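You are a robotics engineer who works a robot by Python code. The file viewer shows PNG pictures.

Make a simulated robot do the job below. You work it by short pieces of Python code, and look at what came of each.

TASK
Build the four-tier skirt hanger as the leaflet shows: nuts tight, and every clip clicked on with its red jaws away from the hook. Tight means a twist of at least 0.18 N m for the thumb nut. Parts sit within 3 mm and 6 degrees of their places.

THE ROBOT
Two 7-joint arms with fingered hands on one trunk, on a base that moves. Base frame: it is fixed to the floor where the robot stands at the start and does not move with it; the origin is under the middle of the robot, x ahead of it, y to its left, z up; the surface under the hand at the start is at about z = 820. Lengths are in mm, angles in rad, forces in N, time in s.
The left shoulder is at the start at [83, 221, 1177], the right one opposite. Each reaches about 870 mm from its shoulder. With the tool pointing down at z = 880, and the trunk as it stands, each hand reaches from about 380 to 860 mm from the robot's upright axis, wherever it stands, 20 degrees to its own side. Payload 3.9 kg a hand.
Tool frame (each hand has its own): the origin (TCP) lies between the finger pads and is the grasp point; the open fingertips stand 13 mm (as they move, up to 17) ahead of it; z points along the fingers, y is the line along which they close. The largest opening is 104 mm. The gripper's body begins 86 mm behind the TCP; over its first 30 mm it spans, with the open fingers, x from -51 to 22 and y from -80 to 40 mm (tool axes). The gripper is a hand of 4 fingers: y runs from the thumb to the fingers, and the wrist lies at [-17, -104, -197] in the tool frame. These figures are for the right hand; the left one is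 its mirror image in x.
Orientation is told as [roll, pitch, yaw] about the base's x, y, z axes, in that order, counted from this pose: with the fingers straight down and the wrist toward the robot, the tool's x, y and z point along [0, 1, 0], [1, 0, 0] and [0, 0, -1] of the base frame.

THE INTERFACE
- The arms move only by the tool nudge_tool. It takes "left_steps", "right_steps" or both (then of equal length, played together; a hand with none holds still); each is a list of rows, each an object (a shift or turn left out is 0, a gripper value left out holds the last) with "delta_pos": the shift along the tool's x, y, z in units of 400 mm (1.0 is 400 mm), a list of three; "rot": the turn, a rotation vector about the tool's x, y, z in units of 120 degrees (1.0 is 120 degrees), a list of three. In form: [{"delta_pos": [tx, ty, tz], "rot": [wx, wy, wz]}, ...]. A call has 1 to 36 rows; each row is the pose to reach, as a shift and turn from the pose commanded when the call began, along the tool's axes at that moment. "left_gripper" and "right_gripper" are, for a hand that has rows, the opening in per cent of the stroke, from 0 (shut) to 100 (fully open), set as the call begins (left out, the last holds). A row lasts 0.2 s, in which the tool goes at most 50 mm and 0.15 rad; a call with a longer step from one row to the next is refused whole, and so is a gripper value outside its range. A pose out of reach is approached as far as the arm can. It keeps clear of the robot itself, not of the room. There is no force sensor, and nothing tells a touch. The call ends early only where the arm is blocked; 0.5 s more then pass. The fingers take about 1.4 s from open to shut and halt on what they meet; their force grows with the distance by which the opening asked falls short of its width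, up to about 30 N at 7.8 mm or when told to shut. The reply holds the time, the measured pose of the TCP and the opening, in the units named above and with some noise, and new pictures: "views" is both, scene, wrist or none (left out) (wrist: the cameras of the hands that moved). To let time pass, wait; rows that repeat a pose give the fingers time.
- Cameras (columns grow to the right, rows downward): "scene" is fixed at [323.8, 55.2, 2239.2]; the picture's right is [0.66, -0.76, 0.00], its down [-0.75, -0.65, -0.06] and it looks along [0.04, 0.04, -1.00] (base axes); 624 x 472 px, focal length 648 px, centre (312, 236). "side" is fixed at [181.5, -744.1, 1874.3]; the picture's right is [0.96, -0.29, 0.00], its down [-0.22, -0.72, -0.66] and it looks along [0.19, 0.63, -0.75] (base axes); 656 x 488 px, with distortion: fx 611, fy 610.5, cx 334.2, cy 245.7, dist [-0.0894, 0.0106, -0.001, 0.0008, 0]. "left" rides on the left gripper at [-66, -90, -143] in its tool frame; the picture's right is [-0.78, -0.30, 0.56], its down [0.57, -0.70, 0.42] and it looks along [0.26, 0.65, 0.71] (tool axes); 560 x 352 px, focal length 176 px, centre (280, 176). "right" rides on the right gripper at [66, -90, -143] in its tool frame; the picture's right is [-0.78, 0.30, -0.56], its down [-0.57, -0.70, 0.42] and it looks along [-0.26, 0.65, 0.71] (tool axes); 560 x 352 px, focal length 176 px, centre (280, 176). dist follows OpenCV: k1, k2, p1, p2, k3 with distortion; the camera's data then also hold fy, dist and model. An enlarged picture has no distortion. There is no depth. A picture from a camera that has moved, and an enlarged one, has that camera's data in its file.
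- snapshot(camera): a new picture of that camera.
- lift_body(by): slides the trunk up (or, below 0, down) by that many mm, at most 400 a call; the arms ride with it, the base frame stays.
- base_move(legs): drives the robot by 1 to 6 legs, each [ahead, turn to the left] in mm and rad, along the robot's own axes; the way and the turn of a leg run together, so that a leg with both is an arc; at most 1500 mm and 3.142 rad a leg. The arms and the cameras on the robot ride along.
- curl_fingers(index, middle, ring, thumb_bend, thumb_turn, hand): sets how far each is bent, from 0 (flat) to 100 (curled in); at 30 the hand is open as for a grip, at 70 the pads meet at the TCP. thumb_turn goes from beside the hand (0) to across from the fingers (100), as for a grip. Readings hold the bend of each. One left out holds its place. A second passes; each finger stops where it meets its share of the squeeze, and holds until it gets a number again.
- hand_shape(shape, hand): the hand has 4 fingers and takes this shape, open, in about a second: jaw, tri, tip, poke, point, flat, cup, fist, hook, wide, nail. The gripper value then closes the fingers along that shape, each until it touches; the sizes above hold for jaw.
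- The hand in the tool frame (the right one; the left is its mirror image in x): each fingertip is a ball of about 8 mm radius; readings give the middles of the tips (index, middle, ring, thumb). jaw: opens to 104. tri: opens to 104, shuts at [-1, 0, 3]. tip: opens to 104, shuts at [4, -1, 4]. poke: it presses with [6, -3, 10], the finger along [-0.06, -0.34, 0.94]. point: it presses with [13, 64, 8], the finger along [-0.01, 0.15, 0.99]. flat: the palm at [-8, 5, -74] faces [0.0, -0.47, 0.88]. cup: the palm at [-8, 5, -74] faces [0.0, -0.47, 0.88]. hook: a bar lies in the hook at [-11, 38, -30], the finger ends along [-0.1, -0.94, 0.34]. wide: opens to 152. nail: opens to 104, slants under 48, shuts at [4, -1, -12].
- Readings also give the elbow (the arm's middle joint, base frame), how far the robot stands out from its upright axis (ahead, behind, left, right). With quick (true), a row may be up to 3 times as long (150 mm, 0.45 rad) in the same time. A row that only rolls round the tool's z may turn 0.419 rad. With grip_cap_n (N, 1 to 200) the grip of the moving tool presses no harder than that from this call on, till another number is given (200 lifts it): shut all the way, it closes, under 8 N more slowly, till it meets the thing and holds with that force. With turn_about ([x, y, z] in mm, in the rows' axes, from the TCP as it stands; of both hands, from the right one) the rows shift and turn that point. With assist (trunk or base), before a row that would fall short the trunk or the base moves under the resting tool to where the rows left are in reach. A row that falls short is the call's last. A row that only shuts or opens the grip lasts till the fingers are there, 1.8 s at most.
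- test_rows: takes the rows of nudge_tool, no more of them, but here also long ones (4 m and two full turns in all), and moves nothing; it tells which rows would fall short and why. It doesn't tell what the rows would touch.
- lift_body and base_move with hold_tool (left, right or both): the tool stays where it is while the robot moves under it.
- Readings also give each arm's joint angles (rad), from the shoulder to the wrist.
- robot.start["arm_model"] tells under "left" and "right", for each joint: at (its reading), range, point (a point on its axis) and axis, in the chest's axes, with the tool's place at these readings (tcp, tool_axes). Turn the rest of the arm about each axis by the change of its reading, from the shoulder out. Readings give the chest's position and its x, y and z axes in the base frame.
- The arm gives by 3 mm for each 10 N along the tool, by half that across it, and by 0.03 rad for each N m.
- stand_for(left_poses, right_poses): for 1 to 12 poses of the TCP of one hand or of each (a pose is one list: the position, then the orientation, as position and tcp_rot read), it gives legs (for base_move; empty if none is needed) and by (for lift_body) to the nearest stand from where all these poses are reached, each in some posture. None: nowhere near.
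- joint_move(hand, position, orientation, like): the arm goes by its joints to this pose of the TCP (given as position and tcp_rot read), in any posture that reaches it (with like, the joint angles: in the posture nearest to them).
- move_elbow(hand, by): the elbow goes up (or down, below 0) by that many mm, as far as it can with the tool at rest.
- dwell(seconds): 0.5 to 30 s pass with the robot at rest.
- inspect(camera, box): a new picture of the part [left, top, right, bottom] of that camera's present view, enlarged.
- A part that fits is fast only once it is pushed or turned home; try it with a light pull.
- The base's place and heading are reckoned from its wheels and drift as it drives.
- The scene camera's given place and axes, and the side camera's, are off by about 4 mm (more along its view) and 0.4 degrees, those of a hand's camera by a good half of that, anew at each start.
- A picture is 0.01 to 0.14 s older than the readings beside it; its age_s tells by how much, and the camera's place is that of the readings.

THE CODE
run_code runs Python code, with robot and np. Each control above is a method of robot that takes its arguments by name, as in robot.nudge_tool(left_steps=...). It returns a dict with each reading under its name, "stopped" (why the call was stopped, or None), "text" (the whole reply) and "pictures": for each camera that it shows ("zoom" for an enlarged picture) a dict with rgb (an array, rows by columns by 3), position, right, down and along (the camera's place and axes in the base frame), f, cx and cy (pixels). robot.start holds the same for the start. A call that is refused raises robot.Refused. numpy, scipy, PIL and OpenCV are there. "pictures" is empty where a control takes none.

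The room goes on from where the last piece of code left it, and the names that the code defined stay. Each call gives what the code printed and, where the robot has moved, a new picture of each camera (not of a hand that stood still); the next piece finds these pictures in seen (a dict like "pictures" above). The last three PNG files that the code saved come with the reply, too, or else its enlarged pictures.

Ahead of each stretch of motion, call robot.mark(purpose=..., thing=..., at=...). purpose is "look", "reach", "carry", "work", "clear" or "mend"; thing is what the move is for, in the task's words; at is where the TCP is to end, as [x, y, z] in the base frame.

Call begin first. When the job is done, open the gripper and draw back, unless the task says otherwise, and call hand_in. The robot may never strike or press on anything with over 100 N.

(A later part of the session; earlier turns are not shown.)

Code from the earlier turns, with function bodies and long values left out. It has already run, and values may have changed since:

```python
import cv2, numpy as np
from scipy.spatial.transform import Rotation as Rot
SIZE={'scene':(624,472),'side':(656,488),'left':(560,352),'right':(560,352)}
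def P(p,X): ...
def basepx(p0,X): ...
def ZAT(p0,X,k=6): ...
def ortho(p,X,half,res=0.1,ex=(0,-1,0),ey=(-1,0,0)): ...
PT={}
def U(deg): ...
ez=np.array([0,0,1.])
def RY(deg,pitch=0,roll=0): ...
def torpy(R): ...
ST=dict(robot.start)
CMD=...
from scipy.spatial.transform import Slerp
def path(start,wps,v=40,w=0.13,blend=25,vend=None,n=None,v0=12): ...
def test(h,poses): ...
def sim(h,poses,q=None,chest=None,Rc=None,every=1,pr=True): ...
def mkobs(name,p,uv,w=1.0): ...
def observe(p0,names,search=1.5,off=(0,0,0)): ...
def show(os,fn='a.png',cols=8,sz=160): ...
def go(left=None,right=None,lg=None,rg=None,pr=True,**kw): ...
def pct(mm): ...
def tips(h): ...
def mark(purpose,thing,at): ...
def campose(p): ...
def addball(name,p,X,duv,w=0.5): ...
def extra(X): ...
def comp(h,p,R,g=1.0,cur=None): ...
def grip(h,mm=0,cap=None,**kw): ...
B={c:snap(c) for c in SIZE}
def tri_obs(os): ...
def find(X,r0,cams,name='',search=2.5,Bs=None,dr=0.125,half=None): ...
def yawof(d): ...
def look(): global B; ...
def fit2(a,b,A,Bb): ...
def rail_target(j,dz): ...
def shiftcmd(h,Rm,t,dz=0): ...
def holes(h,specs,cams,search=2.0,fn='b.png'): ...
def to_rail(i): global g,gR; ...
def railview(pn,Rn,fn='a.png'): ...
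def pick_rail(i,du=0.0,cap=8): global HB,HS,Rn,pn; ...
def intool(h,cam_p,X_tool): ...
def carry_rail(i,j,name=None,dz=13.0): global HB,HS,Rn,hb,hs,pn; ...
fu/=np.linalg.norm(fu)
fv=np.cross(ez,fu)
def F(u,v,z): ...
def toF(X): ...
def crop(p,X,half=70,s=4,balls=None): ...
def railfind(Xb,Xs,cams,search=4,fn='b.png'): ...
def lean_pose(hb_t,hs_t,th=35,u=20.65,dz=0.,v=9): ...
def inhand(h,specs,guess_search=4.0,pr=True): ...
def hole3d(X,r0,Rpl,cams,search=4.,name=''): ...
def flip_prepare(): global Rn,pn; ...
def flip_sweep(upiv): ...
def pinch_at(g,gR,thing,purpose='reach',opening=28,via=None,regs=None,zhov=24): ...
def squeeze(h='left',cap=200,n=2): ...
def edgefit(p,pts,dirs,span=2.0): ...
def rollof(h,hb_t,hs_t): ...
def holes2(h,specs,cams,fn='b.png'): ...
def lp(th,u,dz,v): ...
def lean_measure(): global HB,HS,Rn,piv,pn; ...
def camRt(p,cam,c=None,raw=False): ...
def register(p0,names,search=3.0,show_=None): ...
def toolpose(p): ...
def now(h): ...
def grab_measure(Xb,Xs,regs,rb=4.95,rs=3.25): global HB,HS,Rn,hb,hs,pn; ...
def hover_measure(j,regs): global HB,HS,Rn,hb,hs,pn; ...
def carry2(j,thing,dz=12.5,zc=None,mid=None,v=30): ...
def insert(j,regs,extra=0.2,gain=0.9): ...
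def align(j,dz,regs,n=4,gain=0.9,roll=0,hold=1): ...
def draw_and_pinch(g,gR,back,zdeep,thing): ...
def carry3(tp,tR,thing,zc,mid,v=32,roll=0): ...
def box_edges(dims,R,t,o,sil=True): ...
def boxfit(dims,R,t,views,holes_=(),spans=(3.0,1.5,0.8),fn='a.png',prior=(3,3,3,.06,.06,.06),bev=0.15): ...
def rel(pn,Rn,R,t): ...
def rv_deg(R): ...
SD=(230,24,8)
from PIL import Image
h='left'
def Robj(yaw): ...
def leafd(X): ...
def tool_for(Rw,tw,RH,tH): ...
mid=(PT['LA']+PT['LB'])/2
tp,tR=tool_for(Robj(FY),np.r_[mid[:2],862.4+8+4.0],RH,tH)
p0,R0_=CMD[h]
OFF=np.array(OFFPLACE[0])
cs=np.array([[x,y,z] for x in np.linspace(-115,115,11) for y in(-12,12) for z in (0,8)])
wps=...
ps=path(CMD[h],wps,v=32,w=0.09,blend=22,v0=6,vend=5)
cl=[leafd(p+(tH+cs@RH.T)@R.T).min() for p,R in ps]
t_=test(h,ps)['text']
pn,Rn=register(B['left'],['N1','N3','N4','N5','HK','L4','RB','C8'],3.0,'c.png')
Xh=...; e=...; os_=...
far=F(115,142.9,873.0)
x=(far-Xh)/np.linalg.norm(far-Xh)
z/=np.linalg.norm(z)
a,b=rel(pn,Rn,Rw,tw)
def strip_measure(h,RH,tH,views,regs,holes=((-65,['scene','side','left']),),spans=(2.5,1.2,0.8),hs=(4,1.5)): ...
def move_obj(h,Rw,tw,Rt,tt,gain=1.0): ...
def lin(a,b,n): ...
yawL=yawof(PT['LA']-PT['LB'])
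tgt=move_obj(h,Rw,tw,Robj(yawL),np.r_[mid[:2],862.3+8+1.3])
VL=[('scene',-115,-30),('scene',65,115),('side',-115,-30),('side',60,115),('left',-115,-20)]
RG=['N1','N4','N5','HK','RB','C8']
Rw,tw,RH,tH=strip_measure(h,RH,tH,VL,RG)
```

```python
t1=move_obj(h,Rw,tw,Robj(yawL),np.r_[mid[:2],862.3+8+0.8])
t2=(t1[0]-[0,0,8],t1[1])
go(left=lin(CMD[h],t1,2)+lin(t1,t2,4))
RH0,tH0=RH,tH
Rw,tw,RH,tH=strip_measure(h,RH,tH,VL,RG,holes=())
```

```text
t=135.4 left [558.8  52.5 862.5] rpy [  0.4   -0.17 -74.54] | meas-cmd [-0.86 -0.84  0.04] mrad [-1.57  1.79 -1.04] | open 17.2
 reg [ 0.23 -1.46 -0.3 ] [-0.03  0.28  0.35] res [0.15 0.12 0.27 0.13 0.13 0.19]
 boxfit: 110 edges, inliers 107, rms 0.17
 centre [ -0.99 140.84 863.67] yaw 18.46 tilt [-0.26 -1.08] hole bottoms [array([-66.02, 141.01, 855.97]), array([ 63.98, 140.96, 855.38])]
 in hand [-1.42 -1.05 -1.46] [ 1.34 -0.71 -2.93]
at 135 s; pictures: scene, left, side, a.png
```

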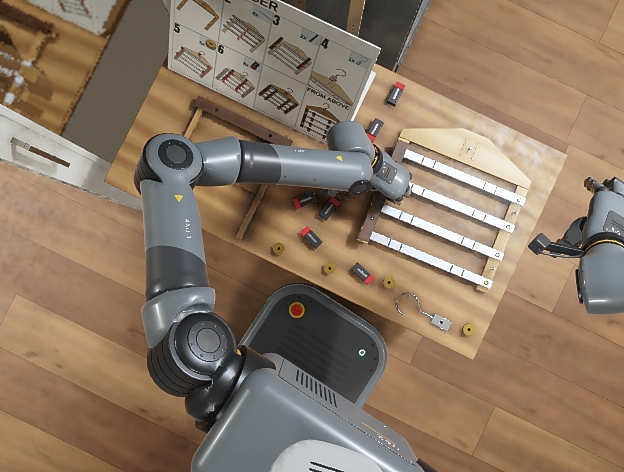

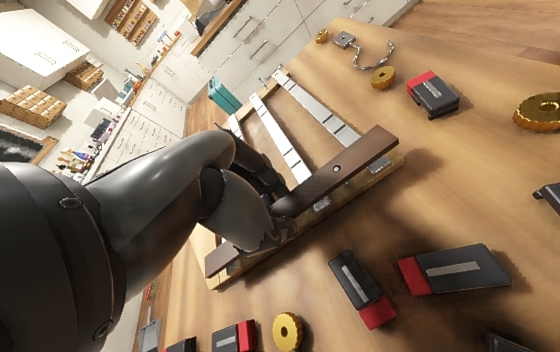

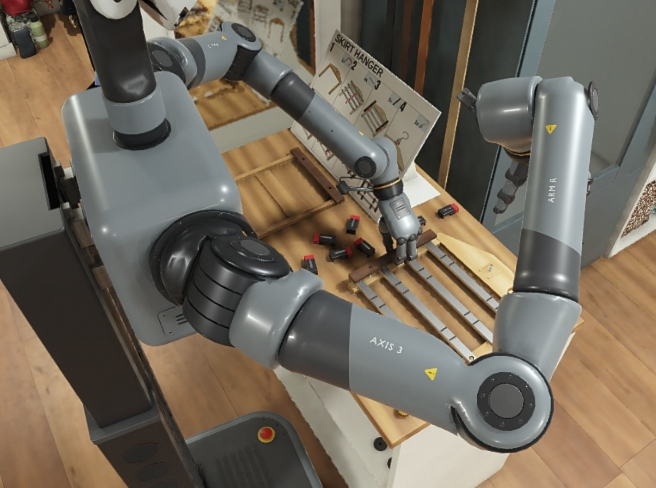

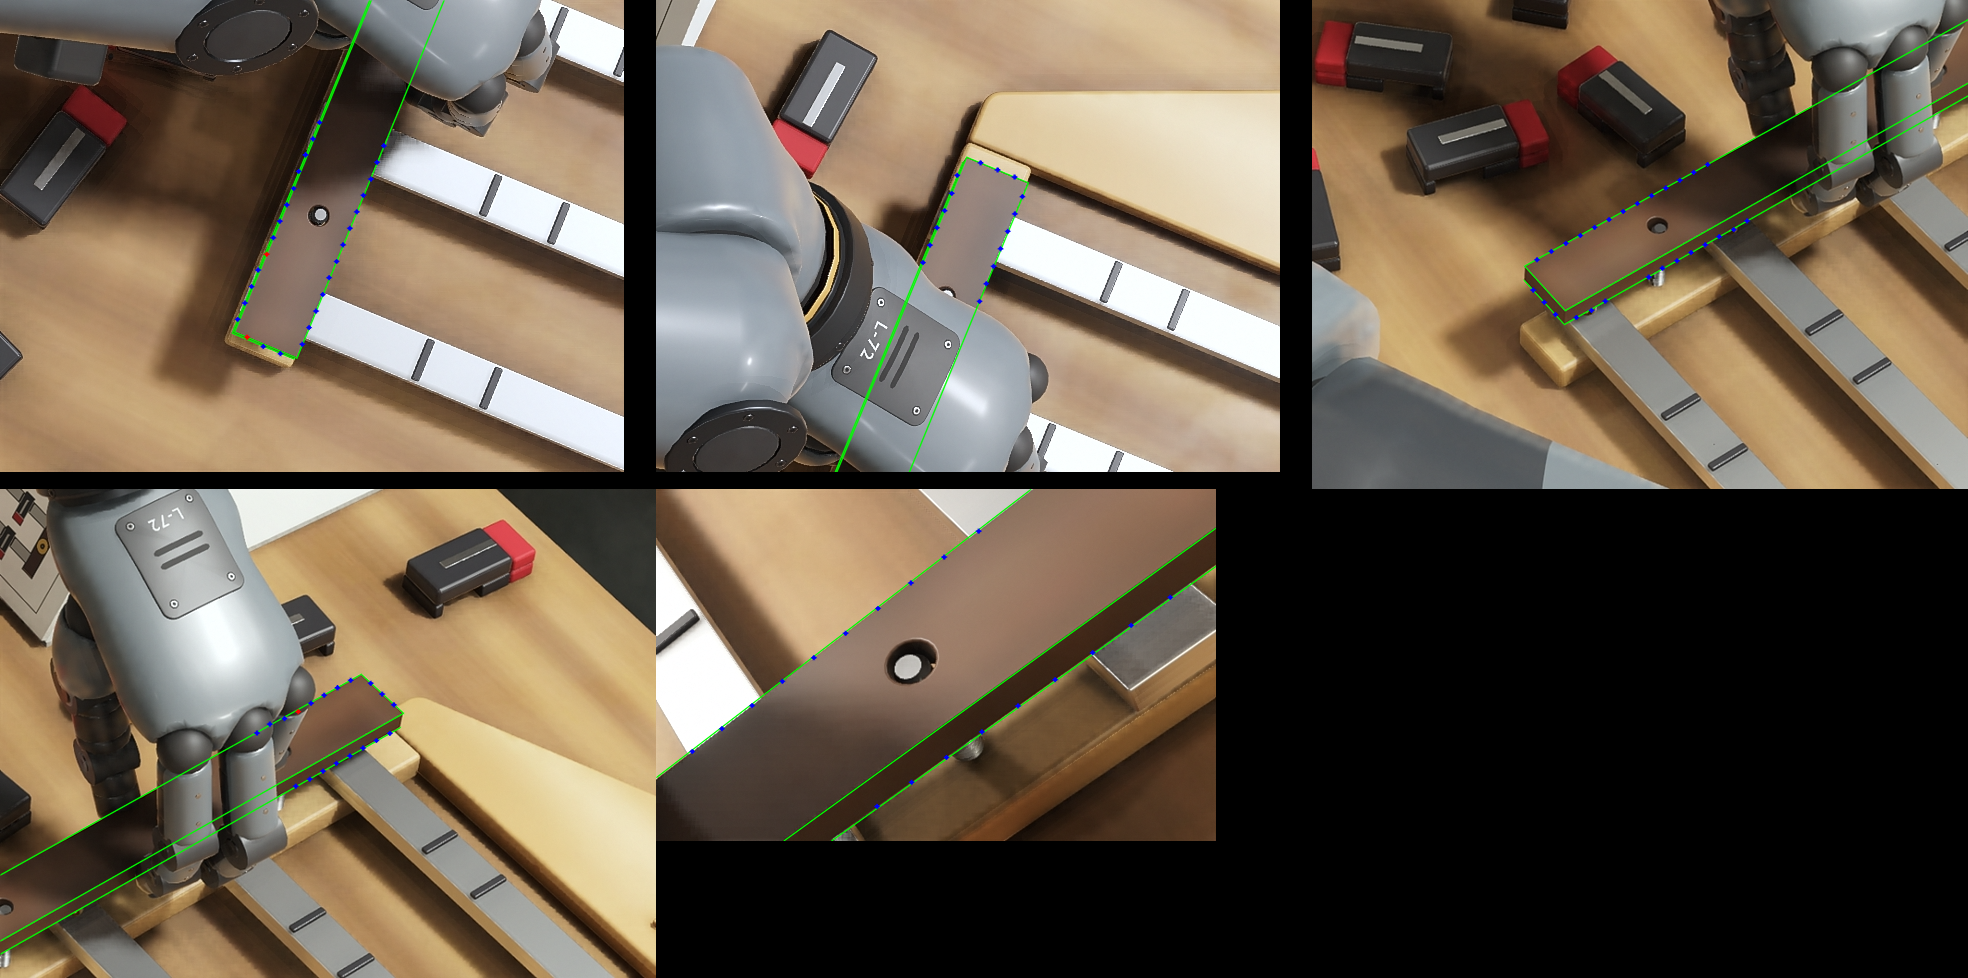

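```python
t1=move_obj(h,Rw,tw,Robj(yawL),np.r_[mid[:2],849.0],gain=1.0)
t1=(t1[0],Rot.from_matrix([t1[1],CMD[h][1]]).mean().as_matrix())
go(left=lin(CMD[h],t1,5))
Rw,tw,RH,tH=strip_measure(h,RH,tH,VL,RG,holes=())
midR=(PT['RA']+PT['RB'])/2
c2=(PT['s2a']+PT['s2b'])/2; y2=yawof(PT['s2a']-PT['s2b'])-90
print(c2,y2,PT['s2a'],PT['s2b'])
ps=path(CMD[h],[(CMD[h][0]+[0,0,40],CMD[h][1]),(c2+[0,0,30],RY(y2)),(c2,RY(y2)),(c2+[0,0,40],RY(y2)),(np.array([440,100,900.]),RY(-48)),(np.r_[midR[:2],875],RY(-72)),(np.r_[midR[:2],846],RY(-72))],v=48,w=0.14)
print(len(ps),test(h,ps)['text'][:700]); print(sim(h,ps,every=6))
```

```text
t=136.9 left [558.1  52.6 847.4] rpy [  0.63  -0.69 -74.48] | meas-cmd [-2.5  -0.38 -0.42] mrad [-0.98  0.65  0.26] | open 17.0
 reg [-0.24 -1.99  0.16] [-0.27  0.54  1.18] res [0.1  0.26 0.13 0.18 0.11 0.06]
 boxfit: 113 edges, inliers 108, rms 0.19
 centre [  0.03 140.12 849.45] yaw 17.91 tilt [ 0.25 -0.51] hole bottoms [array([-64.93, 140.84, 841.16]), array([ 65.06, 139.54, 841.73])]
 in hand [-0.96 -1.12 -1.42] [ 1.28 -0.4  -2.29]
[471.38 381.12 841.97] 15.126860490123406 [454.4  443.96 841.96] [488.37 318.29 841.98]
32 every row is in reach
left fingertips at the last pose, as now bent (base frame): [[641.0, -231.0, 841.0], [659.0, -224.0, 842.0], [671.0, -199.0, 909.0], [639.0, -196.0, 843.0]]
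5 [528. 174. 882.] -42 [ 0.63  1.32 -1.37  1.94  0.97 -0.3   0.13] elbow [ 202.  383. 1282.] 
11 [481. 345. 874.] 5 [-0.12  1.34 -0.68  1.85  0.33 -0.41  1.02] elbow [  82.  382. 1257.] 
17 [455. 234. 891.] -18 [-0.05  1.44 -0.84  2.08  0.32 -0.36  0.82] elbow [  91.  390. 1281.] 
23 [498.  12. 893.] -55 [ 0.61  1.06 -1.35  2.07  0.69 -0.56  0.26] elbow [ 235.  350. 1223.] 
29 [ 637. -199.  875.] -71 [ 1.07  0.23 -1.45  1.17  1.35 -0.6  -0.3 ] elbow [ 388.  135. 1209.] 
31 [ 646. -213.  846.] -72 [ 1.05  0.07 -1.42  0.9   1.48 -0.6  -0.52] elbow [ 383.   90. 1198.] 
(array([ 1.05,  0.07, -1.42,  0.9 ,  1.48, -0.6 , -0.52]), (0.3, 4, 21))
at 137 s; pictures: scene, left, side, a.png
```

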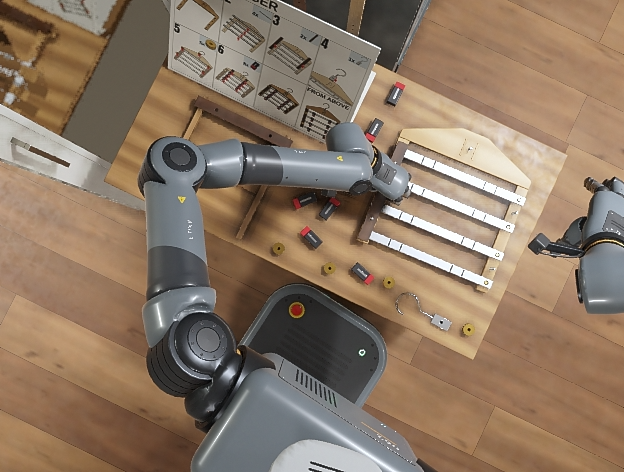

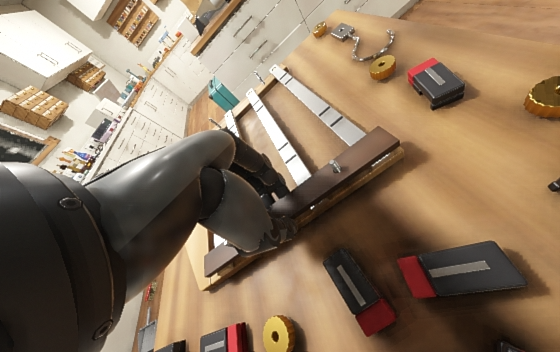

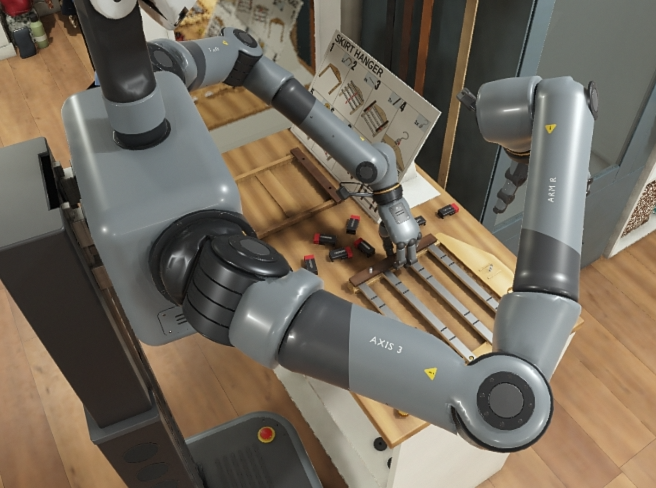

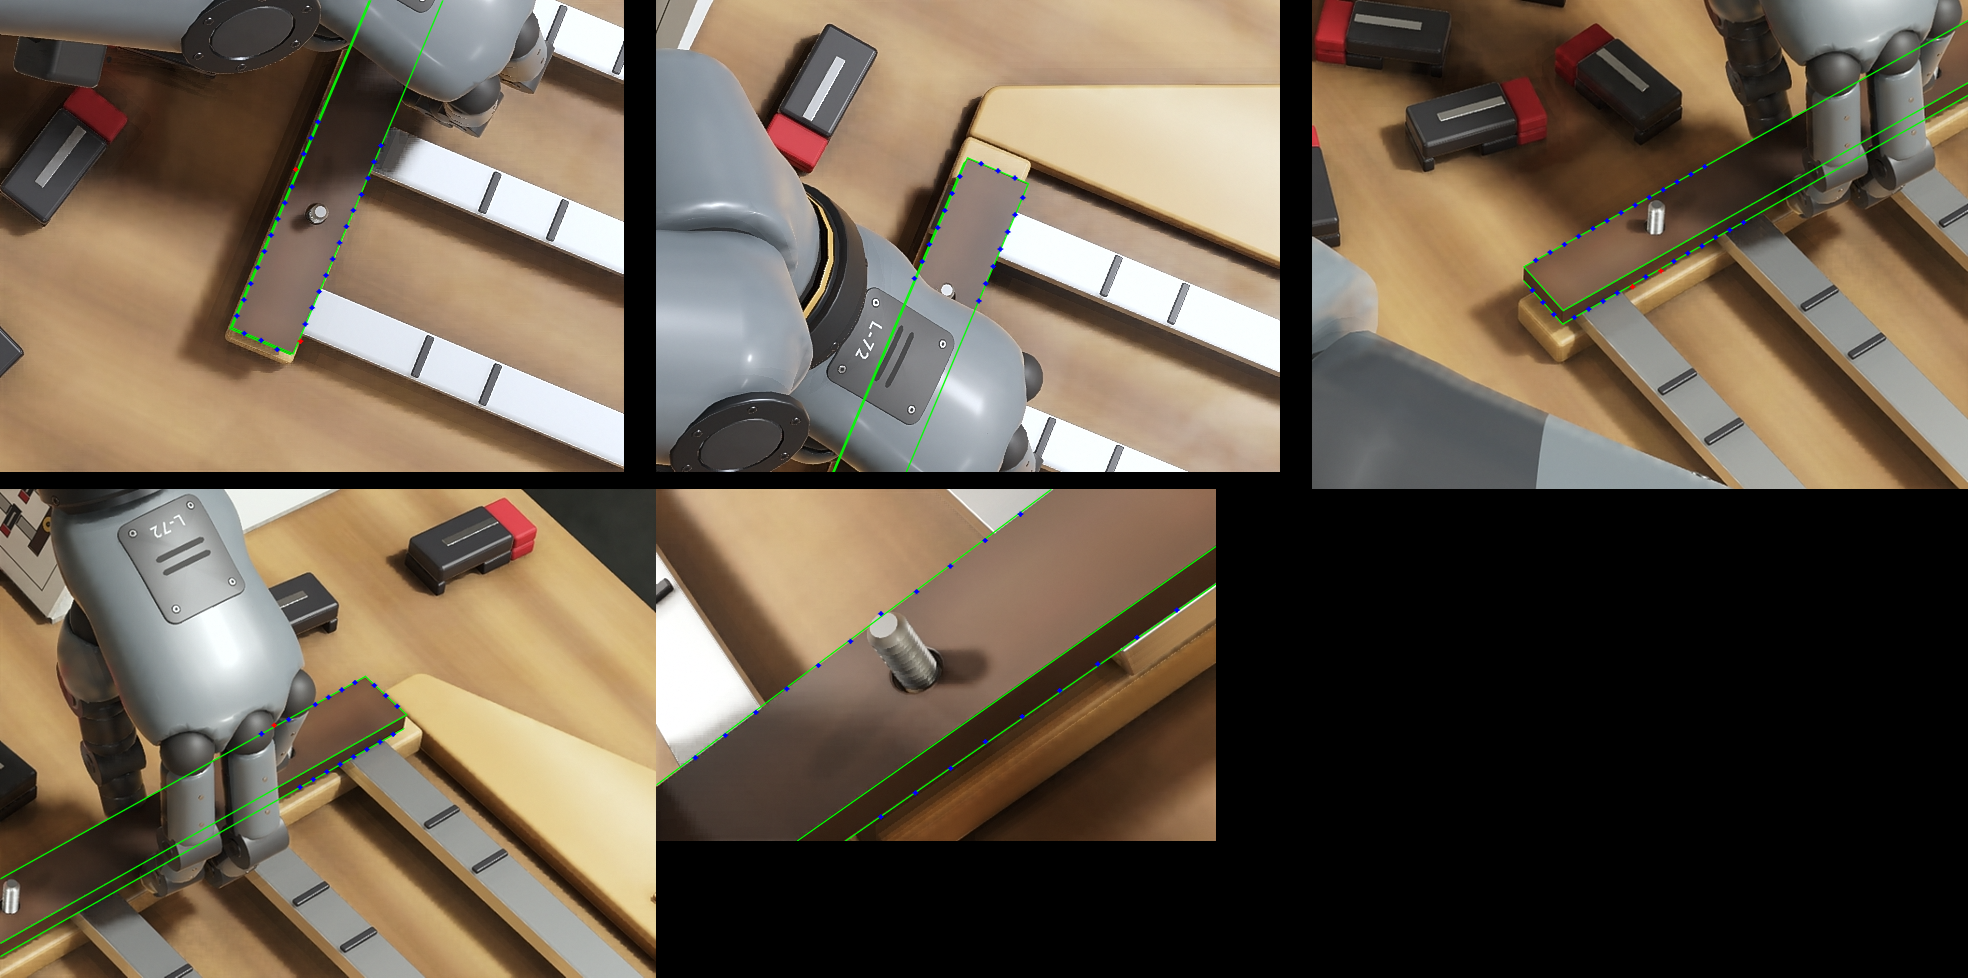

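```python
mark('clear','cover strip',CMD[h][0]+[0,0,35])
p0,R0_=CMD[h]
go(left=[CMD[h]]*3,lg=pct(34))
g2=np.r_[c2[:2],842.0-1.7]+U(y2)*1.1+U(y2+90)*1.3
mark('reach','cover strip',g2)
hov=(g2-OFF+[0,0,22],RY(y2))
ps=path(CMD[h],[(p0+[0,0,45],R0_),(np.array([480,190,900.]),RY(-25)),(hov[0]-U(y2)*12+[0,0,14],RY(y2-3)),hov],v=45,w=0.14,blend=25,v0=10,vend=8)
print(len(ps),[p.round() for p,R in ps[:3]])
go(left=ps)
look()
pn,Rn=register(B[h],['C3','C6','C7','N1','C4'],3.0,'c.png'); print(pn,np.degrees(torpy(Rn)))
Rs2,ts2=boxfit(SD,Robj(y2+90),c2.copy(),[('scene',-115,-40),('scene',50,115),('side',-115,-40),('left',-115,-20)],spans=(2,1.2,0.8))
print(ts2,yawof(Rs2[:,0]),Rs2[2],ST['left_fingertips'])
```

```text
t=138.4 left [558.5  52.6 846.9] rpy [  0.63  -0.69 -74.48] | meas-cmd [-2.1  -0.38 -0.92] mrad [-0.98  0.65  0.26] | open 34.4
15 [array([561.,  53., 864.]), array([558.,  58., 890.]), array([546.,  78., 894.])]
t=142.0 left [472.2 382.8 861.6] rpy [ 0.06  0.   15.18] | meas-cmd [-1.4  -0.56 -1.  ] mrad [0.97 0.26 0.99] | open 34.4
 reg [ 0.81  1.32 -0.12] [-0.42  0.03  0.74] res [0.1  0.04]
[472.86 384.19 861.74] [ 0.08 -0.02 15.18]
 boxfit: 96 edges, inliers 94, rms 0.11
[471.34 381.   841.99] 105.14218202644086 [-0.  0. -1.] [[-9.0, 23.6, 4.7], [10.5, 24.6, 4.5], [30.3, -7.4, -53.5], [1.2, -26.1, 3.4]]
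at 142 s; pictures: scene, left, side, c.png, a.png
```

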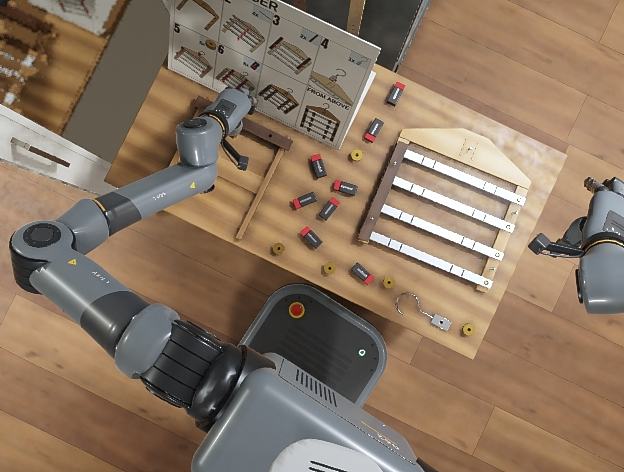

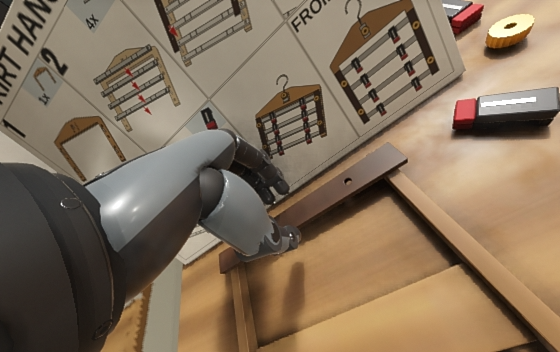

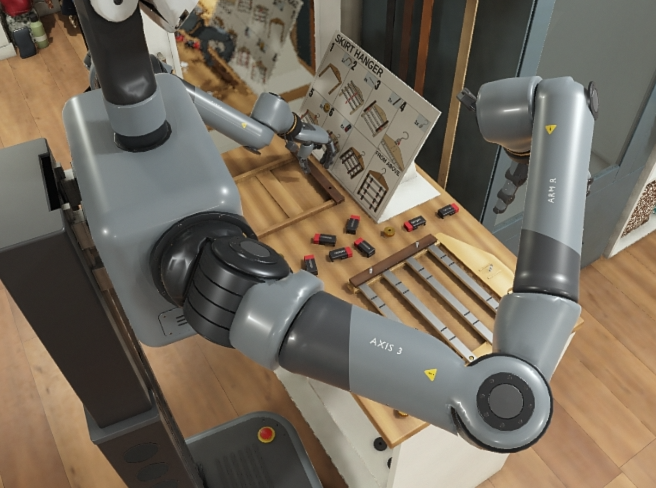

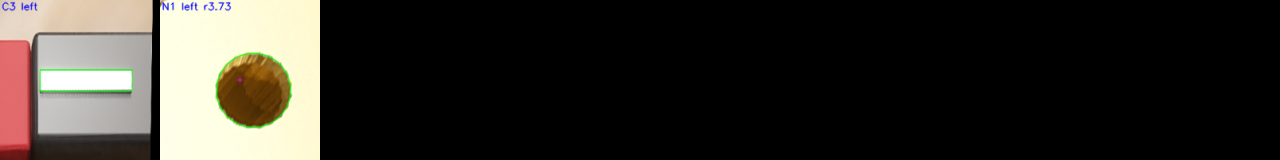

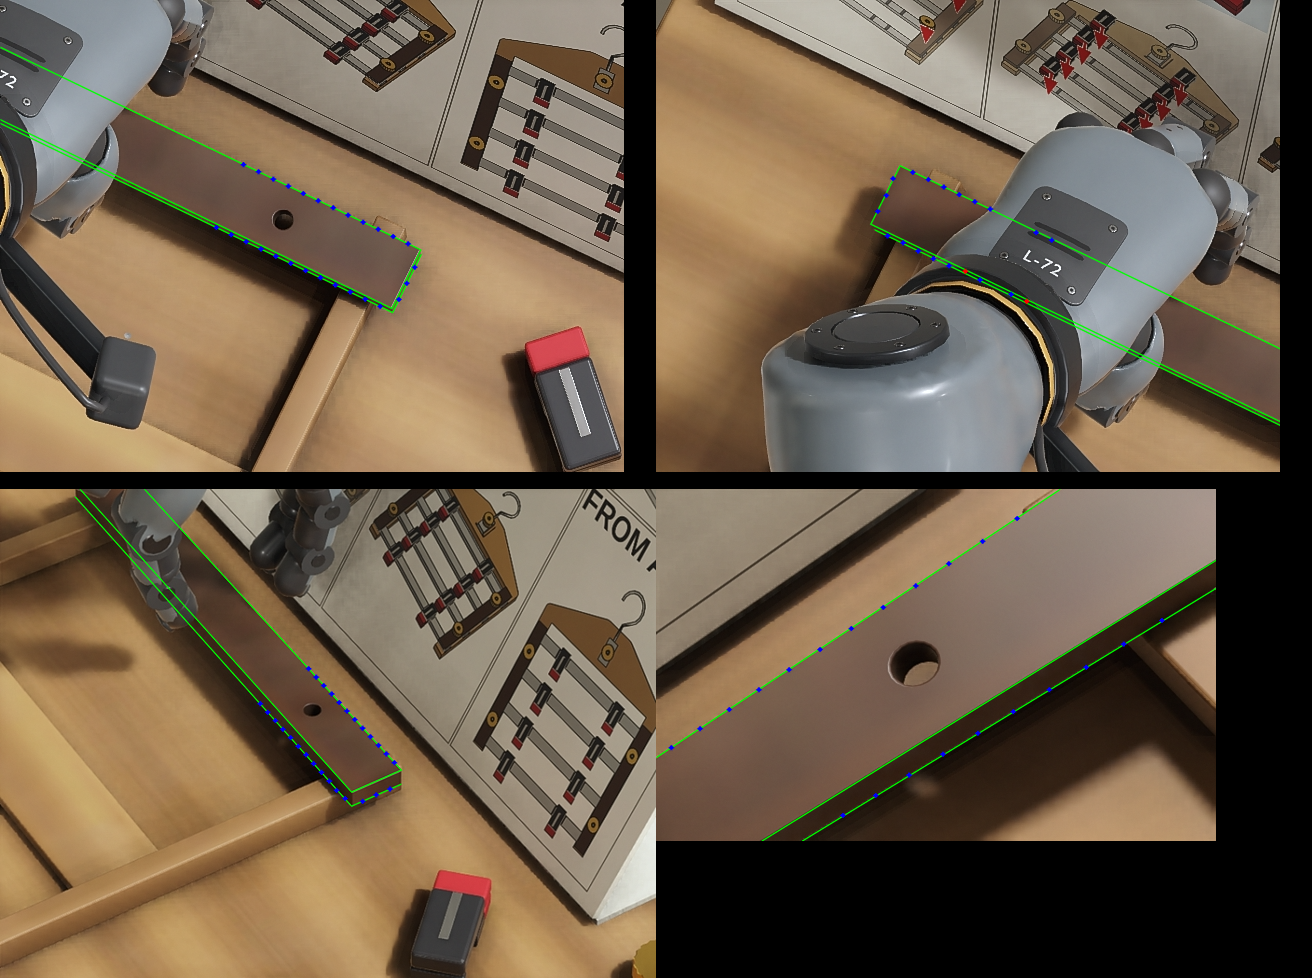

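```python
g2=np.r_[ts2[:2],842.0-1.7]-U(y2)*1.0+U(y2+90)*1.3
tg=comp(h,g2,RY(y2),cur=(pn,Rn))
go(left=path(CMD[h],[tg],v=10,v0=8,vend=4))
squeeze(h,200,4)
look(); pn,Rn=register(B[h],['C3','C6','C7','N1','C4'],3.0); print(pn,np.degrees(torpy(Rn)),ST['left_fingertips'],ST['left_opening'])
Rs2,ts2=boxfit(SD,Rs2,ts2,[('scene',-115,-40),('scene',65,115),('side',-115,-40),('left',-115,-20)],spans=(4,2,1.2,0.8))
RH,tH=rel(pn,Rn,Rs2,ts2); print(ts2,yawof(Rs2[:,0]),Rs2[2],tH,rv_deg(RH))
```

```text
t=143.1 left [469.5 383.  839.9] rpy [ 0.    0.   15.18] | meas-cmd [-1.28  1.83 -1.26] mrad [1.4  0.03 1.95] | open 34.4
t=145.0 left [469.5 383.2 840.1] rpy [ 0.06  0.   15.18] | meas-cmd [-1.28  2.03 -1.06] mrad [2.36 0.29 1.95] | open 16.5
[[-8.2, 16.0, 3.6], [11.1, 15.2, 3.2], [30.2, -6.0, -62.0], [-0.6, -18.6, 2.8]]
 reg [ 0.12  0.98 -0.61] [-1.08  0.96 -0.14] res [0.04]
[469.31 382.85 840.2 ] [ 0.12 -0.07 15.19] [[-8.2, 16.0, 3.6], [11.1, 15.2, 3.2], [30.2, -6.0, -62.0], [-0.6, -18.6, 2.8]] 16.5
 boxfit: 87 edges, inliers 86, rms 0.08
[468.98 380.66 842.39] 105.97444211337523 [-0.   -0.02 -1.  ] [-2.02 -0.88 -2.2 ] [ 1.   -0.13 -0.78]
at 145 s; pictures: scene, left, side, a.png
```

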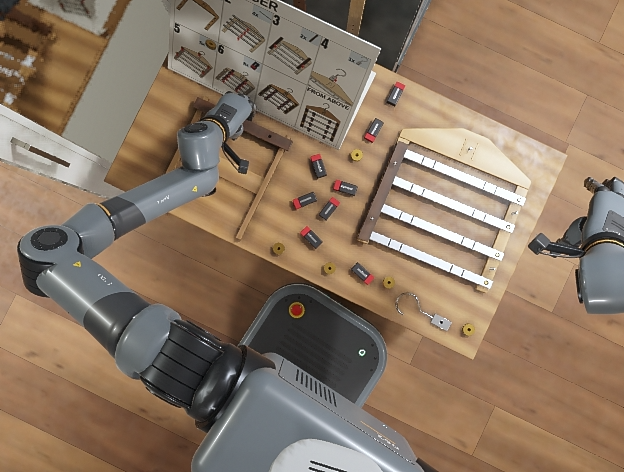

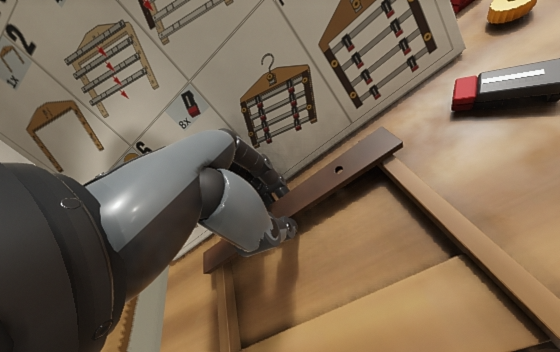

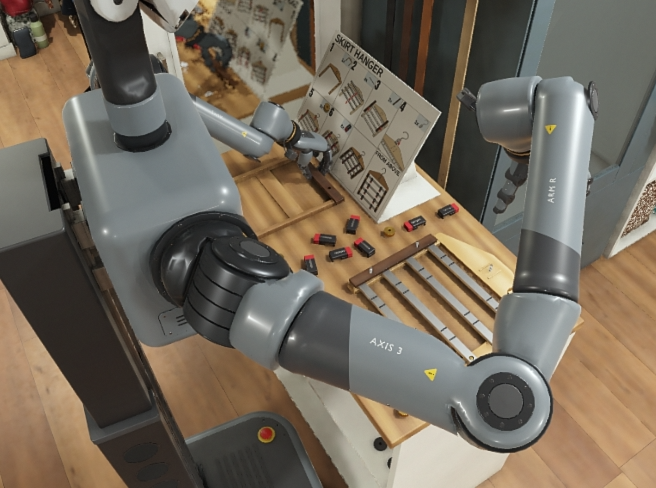

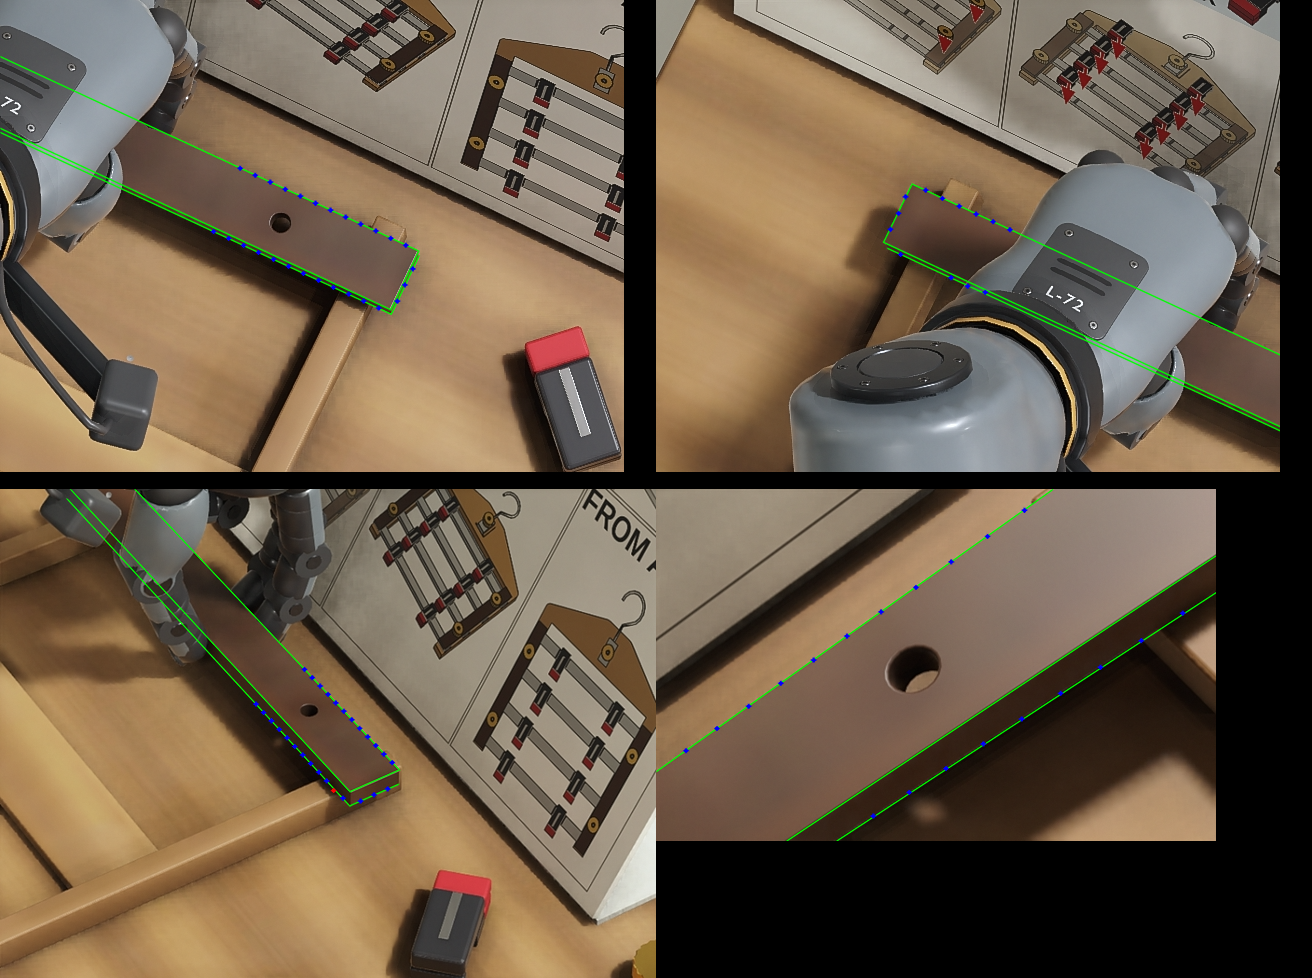

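```python
yawR=yawof(PT['RA']-PT['RB'])
RHp=Rot.from_rotvec(np.radians([0,-0.5,-1.5])).as_matrix()@RH
tp,tR=tool_for(Robj(yawR),np.r_[midR[:2],862.4+8+4.5],RHp,tH+[0,0,0.4])
p0,R0_=CMD[h]
wps=[(p0+[0,0,34],R0_),(np.array([425,270,890.]),RY(3)),(np.array([450,70,896.]),RY(-42)),(np.array([560,-130,896.]),RY(-70)),(tp-OFF+[-4,4,14],tR),(tp-OFF,tR)]
ps=path(CMD[h],wps,v=34,w=0.09,blend=24,v0=6,vend=5)
cl=[leafd(p+(tH+cs@RH.T)@R.T).min() for p,R in ps]; print(len(ps),np.round(cl),[round(p[2]) for p,R in ps])
t_=test(h,ps)['text']; print(t_[:60]); print(sim(h,ps,pr=False))
assert min(cl)>35 and 'every row' in t_
mark('carry','cover strip',tp)
go(left=ps+[ps[-1]])
VR=[('scene',-115,-30),('scene',65,115),('left',-115,-20)]
RGR=['N3','N4','N5','HK','C8']
RH=RHp
Rw,tw,RH,tH=strip_measure(h,RH,tH,VR,RGR,holes=((-65,['scene','left']),),hs=(6,1.5))
print(toF(PT['RB']),toF(PT['RA']))
```

```text
26 [ 40.  55.  70.  84.  98.  99.  94.  90.  86.  82.  79.  76.  74.  77.  88. 109. 139. 175. 213. 252. 289. 320. 349. 372. 387. 390.] [853, 873, 880, 884, 889, 891, 891, 892, 893, 893, 894, 895, 895, 896, 896, 896, 896, 896, 896, 896, 895, 893, 890, 887, 882, 873]
every row is in reach
left fingertips at the last pose, as n
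(array([ 1.09,  0.14, -1.41,  1.02,  1.47, -0.62, -0.49]), (0.29, 4, 12))
t=150.6 left [ 646.5 -213.5  870.6] rpy [  0.63  -0.8  -73.74] | meas-cmd [-3.36 -0.96 -2.84] mrad [2.91 1.41 0.61] | open 16.5
 reg [-1.6  -1.45  0.37] [1.16 0.93 0.59] res [0.14]
 boxfit: 64 edges, inliers 63, rms 0.11
 centre [  -0.96 -141.32  872.3 ] yaw 17.40 tilt [ 1.34 -0.53] hole bottoms [array([ -65.74, -140.01,  862.78]), array([  64.2 , -142.48,  865.82])]
 in hand [-1.73 -0.03  0.24] [ 1.44  0.74 -1.12]
[ -65.28 -140.23  862.27] [  64.95 -140.18  862.28]
at 151 s; pictures: scene, left, side, b.png, a.png
```

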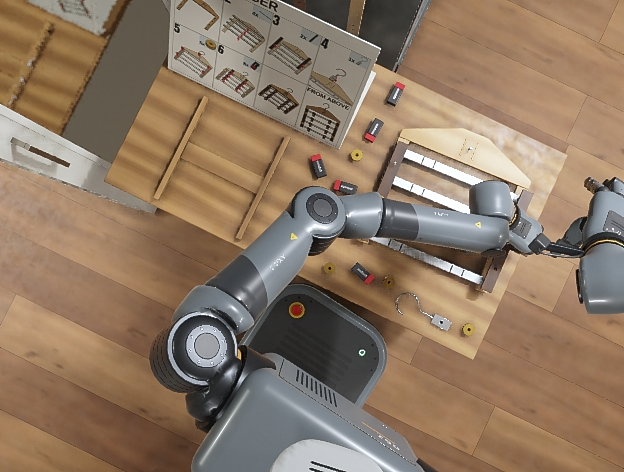

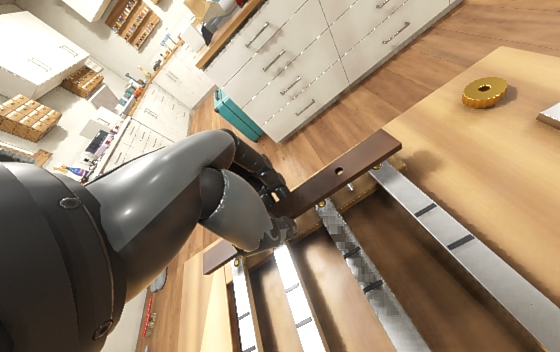

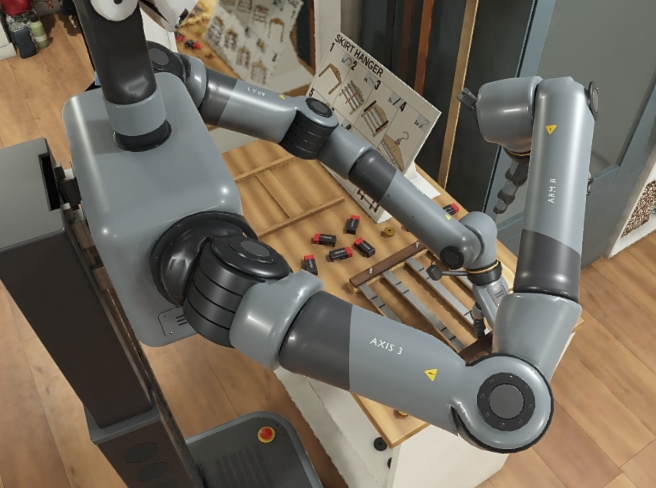

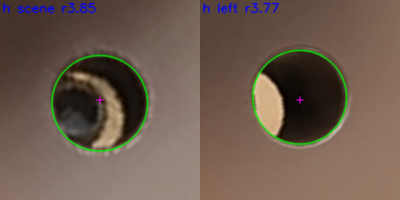

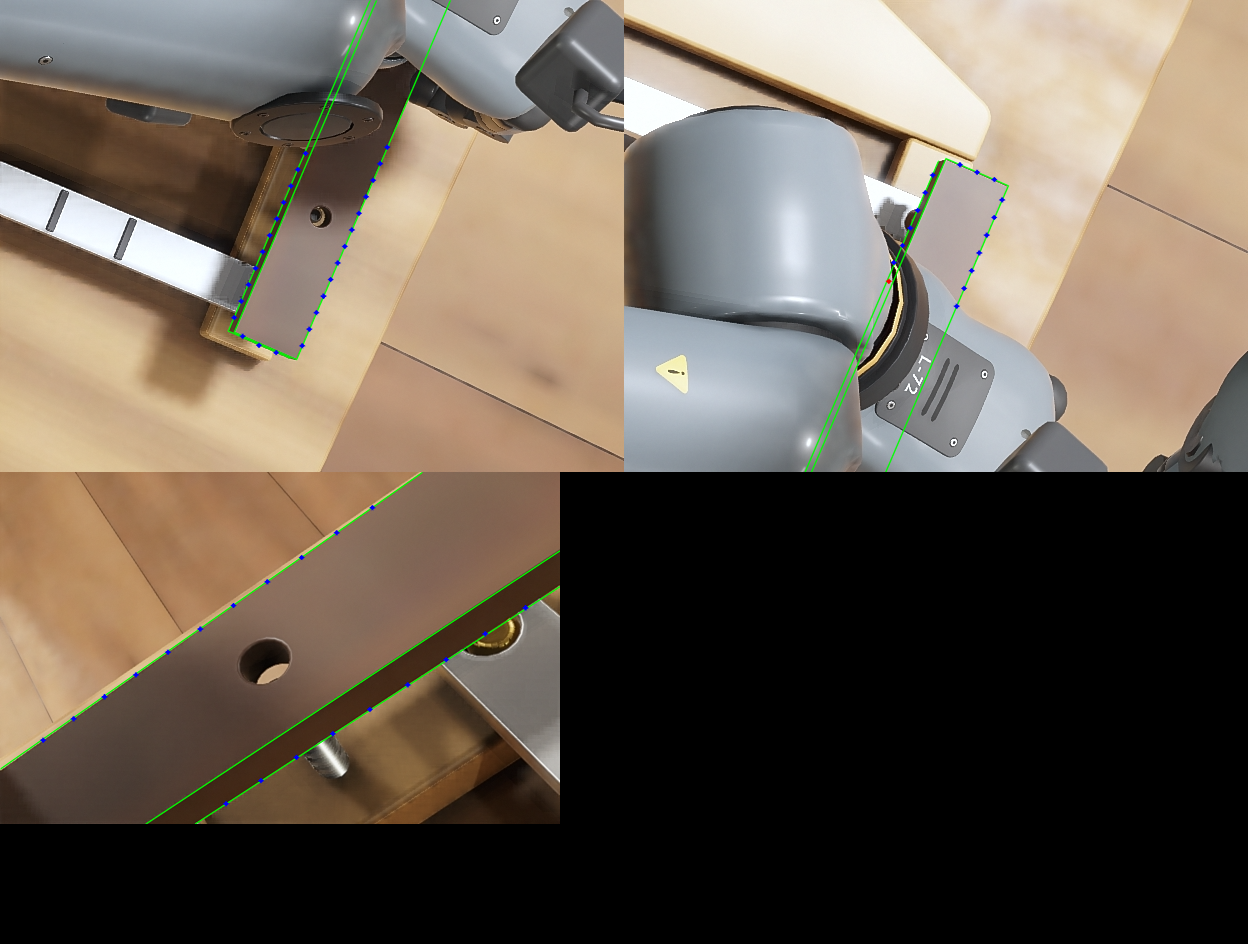

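```python
RU={1:97.5,2:32.5,3:-32.5,4:-97.5}; RV={'a':85,'b':59,'c':-59,'d':-85}
def ribfit(p0,X,search=3.0,name=''):
    p=ZAT(p0,X)
    if p is None: return None
    res=0.12; im=ortho(p,X,14,res,-fv,-fu); g=cv2.GaussianBlur(np.sqrt(im.astype(np.float32).mean(2)),(0,0),1.0); n=im.shape[0]//2
    # across: darkest 2 mm band
    rows=slice(n-int(5/res),n+int(5/res)); prof=g[rows].mean(0); k=int(2.2/res)|1
    sc=np.convolve(prof,np.ones(k)/k,'same'); lo,hi=n-int(search/res),n+int(search/res); i=lo+sc[lo:hi].argmin()
    w=int(3.2/res); seg=prof[i-w:i+w+1]; bg=np.linspace(seg[:3].mean(),seg[-3:].mean(),len(seg)); d=(bg-seg); d=np.clip(d/np.percentile(d,80),0,1); d=np.clip((d-.25)/.5,0,1)
    cx=i-w+(d*np.arange(len(d))).sum()/d.sum()
    # along: ends of the dark bar against the rail beside it
    c=int(round(cx)); a=g[:,c-4:c+5].mean(1); b=(g[:,c-26:c-18].mean(1)+g[:,c+19:c+27].mean(1))/2; dd=b-a
    L=int(RIBL/res)|1; sc=np.convolve(dd,np.ones(L)/L,'same'); j=lo+sc[lo:hi].argmax(); th=0.5*sc[j]
    t_=j
    while t_>0 and dd[t_]>th: t_-=1
    b_=j
    while b_<len(dd)-1 and dd[b_]>th: b_+=1
    cy=(t_+b_)/2; ln=(b_-t_-1)*res
    Y=np.asarray(X,float)-fv*(cx-n)*res-fu*(cy-n)*res; o=mkobs(name,p,P(p,Y)); v=im.copy()
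    cv2.rectangle(v,(int(cx-1/res),t_),(int(cx+1/res),b_),(0,255,0),1); cv2.putText(v,'%s %s %.1f'%(name,p['cam'],ln),(2,12),0,0.45,(0,0,255),1,cv2.LINE_AA)
    o.update(Y=Y,im=cv2.resize(v,(201,201)),ln=ln,s=sc[j],wd=d.sum()*res); return o
RIBL=16.0
os_=[]
for j in RU:
    for k in RV:
        for c in('scene','side','left'):
            X=F(RU[j],RV[k],841.3); (u,v),dep=basepx(B[c],X); W,H=SIZE[c]
            if dep<5 or not(3<u<W-3 and 3<v<H-3): continue
            try: o=ribfit(B[c],X,3,'B%d%s'%(j,k))
            except Exception as e: continue
            if o and o['s']>1: os_.append(o); print(o['name'],c,toF(o['Y']),'%.1f %.1f %.1f'%(o['ln'],o['wd'],o['s']))
show(os_,'a.png',8,160)
```

```text
B1a scene [ 97.08  85.77 841.3 ] 16.1 3.2 4.7
B1b scene [ 97.02  59.32 841.3 ] 16.2 3.2 4.7
B1c left [ 98.58 -55.13 841.3 ] 10.0 3.1 2.7
B1d left [ 97.5  -84.18 841.3 ] 16.4 3.5 5.2
B2a scene [ 32.68  85.81 841.3 ] 16.1 3.2 5.2
B2a side [ 32.44  85.93 841.3 ] 17.0 3.1 3.8
B2b scene [ 32.74  59.37 841.3 ] 16.2 3.2 4.9
B2b side [ 28.78  59.48 841.3 ] 10.7 3.0 2.7
B2c side [ 31.18 -58.39 841.3 ] 14.0 3.2 4.3
B2c left [ 33.34 -57.68 841.3 ] 17.2 3.4 4.9
B2d left [ 33.58 -84.28 841.3 ] 16.9 3.4 3.4
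B3a side [-33.04  85.06 841.3 ] 16.8 3.1 3.8
B3b side [-32.98  58.68 841.3 ] 16.7 3.1 3.9
B3c side [-32.5  -59.14 841.3 ] 16.4 3.5 3.8
B3c left [-31.72 -58.75 841.3 ] 15.6 3.5 2.7
B3d side [-32.44 -85.61 841.3 ] 16.3 3.4 3.5
B3d left [-27.88 -85.12 841.3 ] 8.2 3.2 2.8
B4a scene [-97.38  85.22 841.3 ] 16.0 3.2 3.5
B4a side [-97.38  85.27 841.3 ] 16.4 3.2 3.5
B4b scene [-97.44  58.78 841.3 ] 15.8 3.3 2.7
B4b side [-97.44  58.78 841.3 ] 16.3 3.3 3.2
B4c scene [-97.44 -59.06 841.3 ] 16.1 3.2 4.7
B4c left [-97.14 -58.37 841.3 ] 16.2 3.6 4.3
B4d scene [-97.44 -85.49 841.3 ] 16.1 3.3 4.6
B4d left [-97.14 -84.89 841.3 ] 16.2 3.8 4.7
at 151 s; pictures: a.png
```

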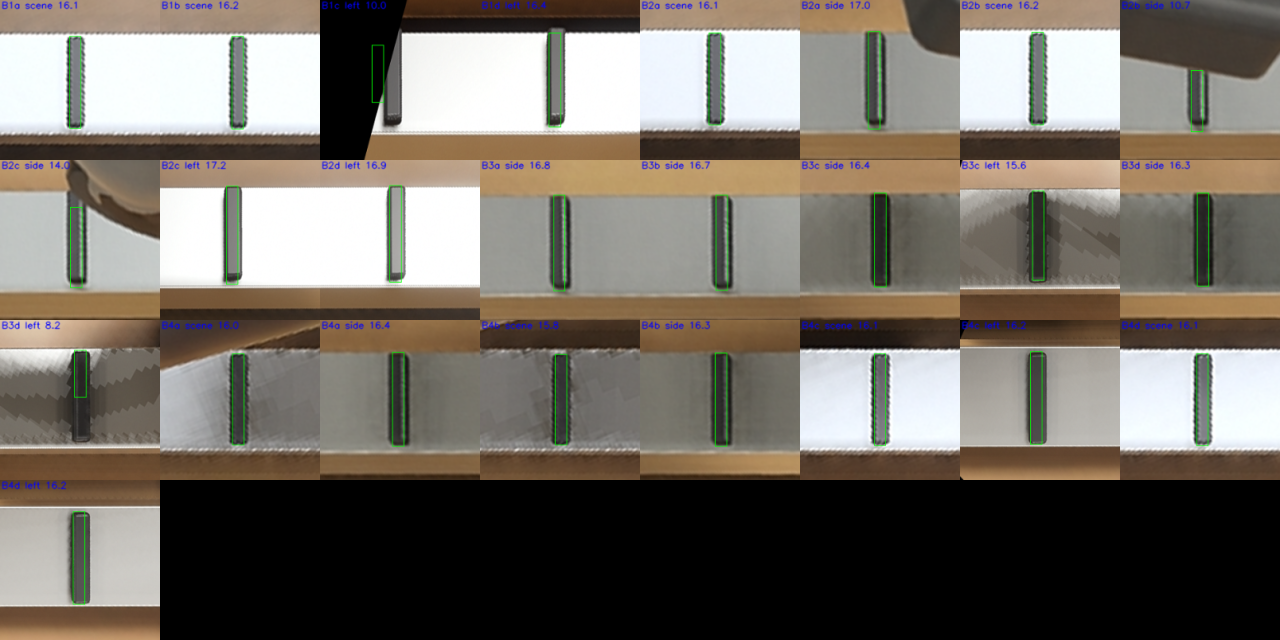

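```python
RV={'a':85.35,'b':58.9,'c':-58.9,'d':-85.35}; ROFF={1:0.42,2:0.46,3:-0.27,4:-0.13}
RUU={1:(97.05,97.3),2:(32.7,32.7),3:(-33.0,-32.45),4:(-97.4,-97.44)}
for j in RU:
    for k in RV: PT['B%d%s'%(j,k)]=F(RUU[j][0 if k in'ab' else 1],RV[k]+ROFF[j],841.3)
if '_observe0' not in globals(): _observe0=observe
def observe(p0,names,search=1.5,off=(0,0,0)):
    out=[]
    for n in names:
        if n[0]=='B':
            X=PT[n]+np.array(off,float); (u,v),dep=basepx(p0,X); W,H=SIZE[p0['cam']]
            if dep<5 or u<8 or v<8 or u>W-8 or v>H-8: continue
            try: o=ribfit(p0,X,max(search,2.0),n)
            except Exception: continue
            if o and o['s']>1.5 and 15.3<o['ln']<17.8 and 2.6<o['wd']<4.3: out.append(o)
        else: out+=_observe0(p0,[n],search,off)
    return out
RGR=['N5','B4c','B4d','B3c','B2c','B2d','B1d']
pn,Rn=register(B[h],RGR,3.0,'c.png'); print(pn,np.degrees(torpy(Rn)))
Xh=tw+Rw@[-65,0,0]
os_=find(Xh,3.72,['scene','left'],'h',2); Xh,e=tri_obs(os_); print(toF(Xh),e)
Rw,tw=boxfit(SD,Rw,tw,VR,[(np.array([-65,0,0.]),o) for o in os_],spans=(2,1.2,0.8))
print(' centre',toF(tw),'yaw %.2f'%yawof(Rw[:,0]),'tilt',np.degrees(Rw[2,:2]),'hole bottoms',[toF(tw+Rw@[s,0,8]) for s in(-65,65)])
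RH,tH=rel(pn,Rn,Rw,tw); print(tH,rv_deg(RH))
```

```text
reg [-1.87 -2.24  0.03] [1.39 0.39 0.1 ] res [0.12 0.13 0.07 0.22 0.09 0.16 0.31]
[ 647.13 -214.57  872.21] [  0.64  -0.89 -73.77]
[ -66.34 -139.83  871.68] [0.06433556984979344, 0.06433556984973966]
 boxfit: 65 edges, inliers 63, rms 0.11
 centre [  -1.35 -141.06  873.6 ] yaw 17.46 tilt [ 1.55 -2.24] hole bottoms [array([ -66.09, -139.6 ,  863.84]), array([  63.84, -141.91,  867.37])]
[-1.62 -0.92 -1.42] [ 3.15  0.9  -1.23]
at 151 s; pictures: c.png, a.png
```

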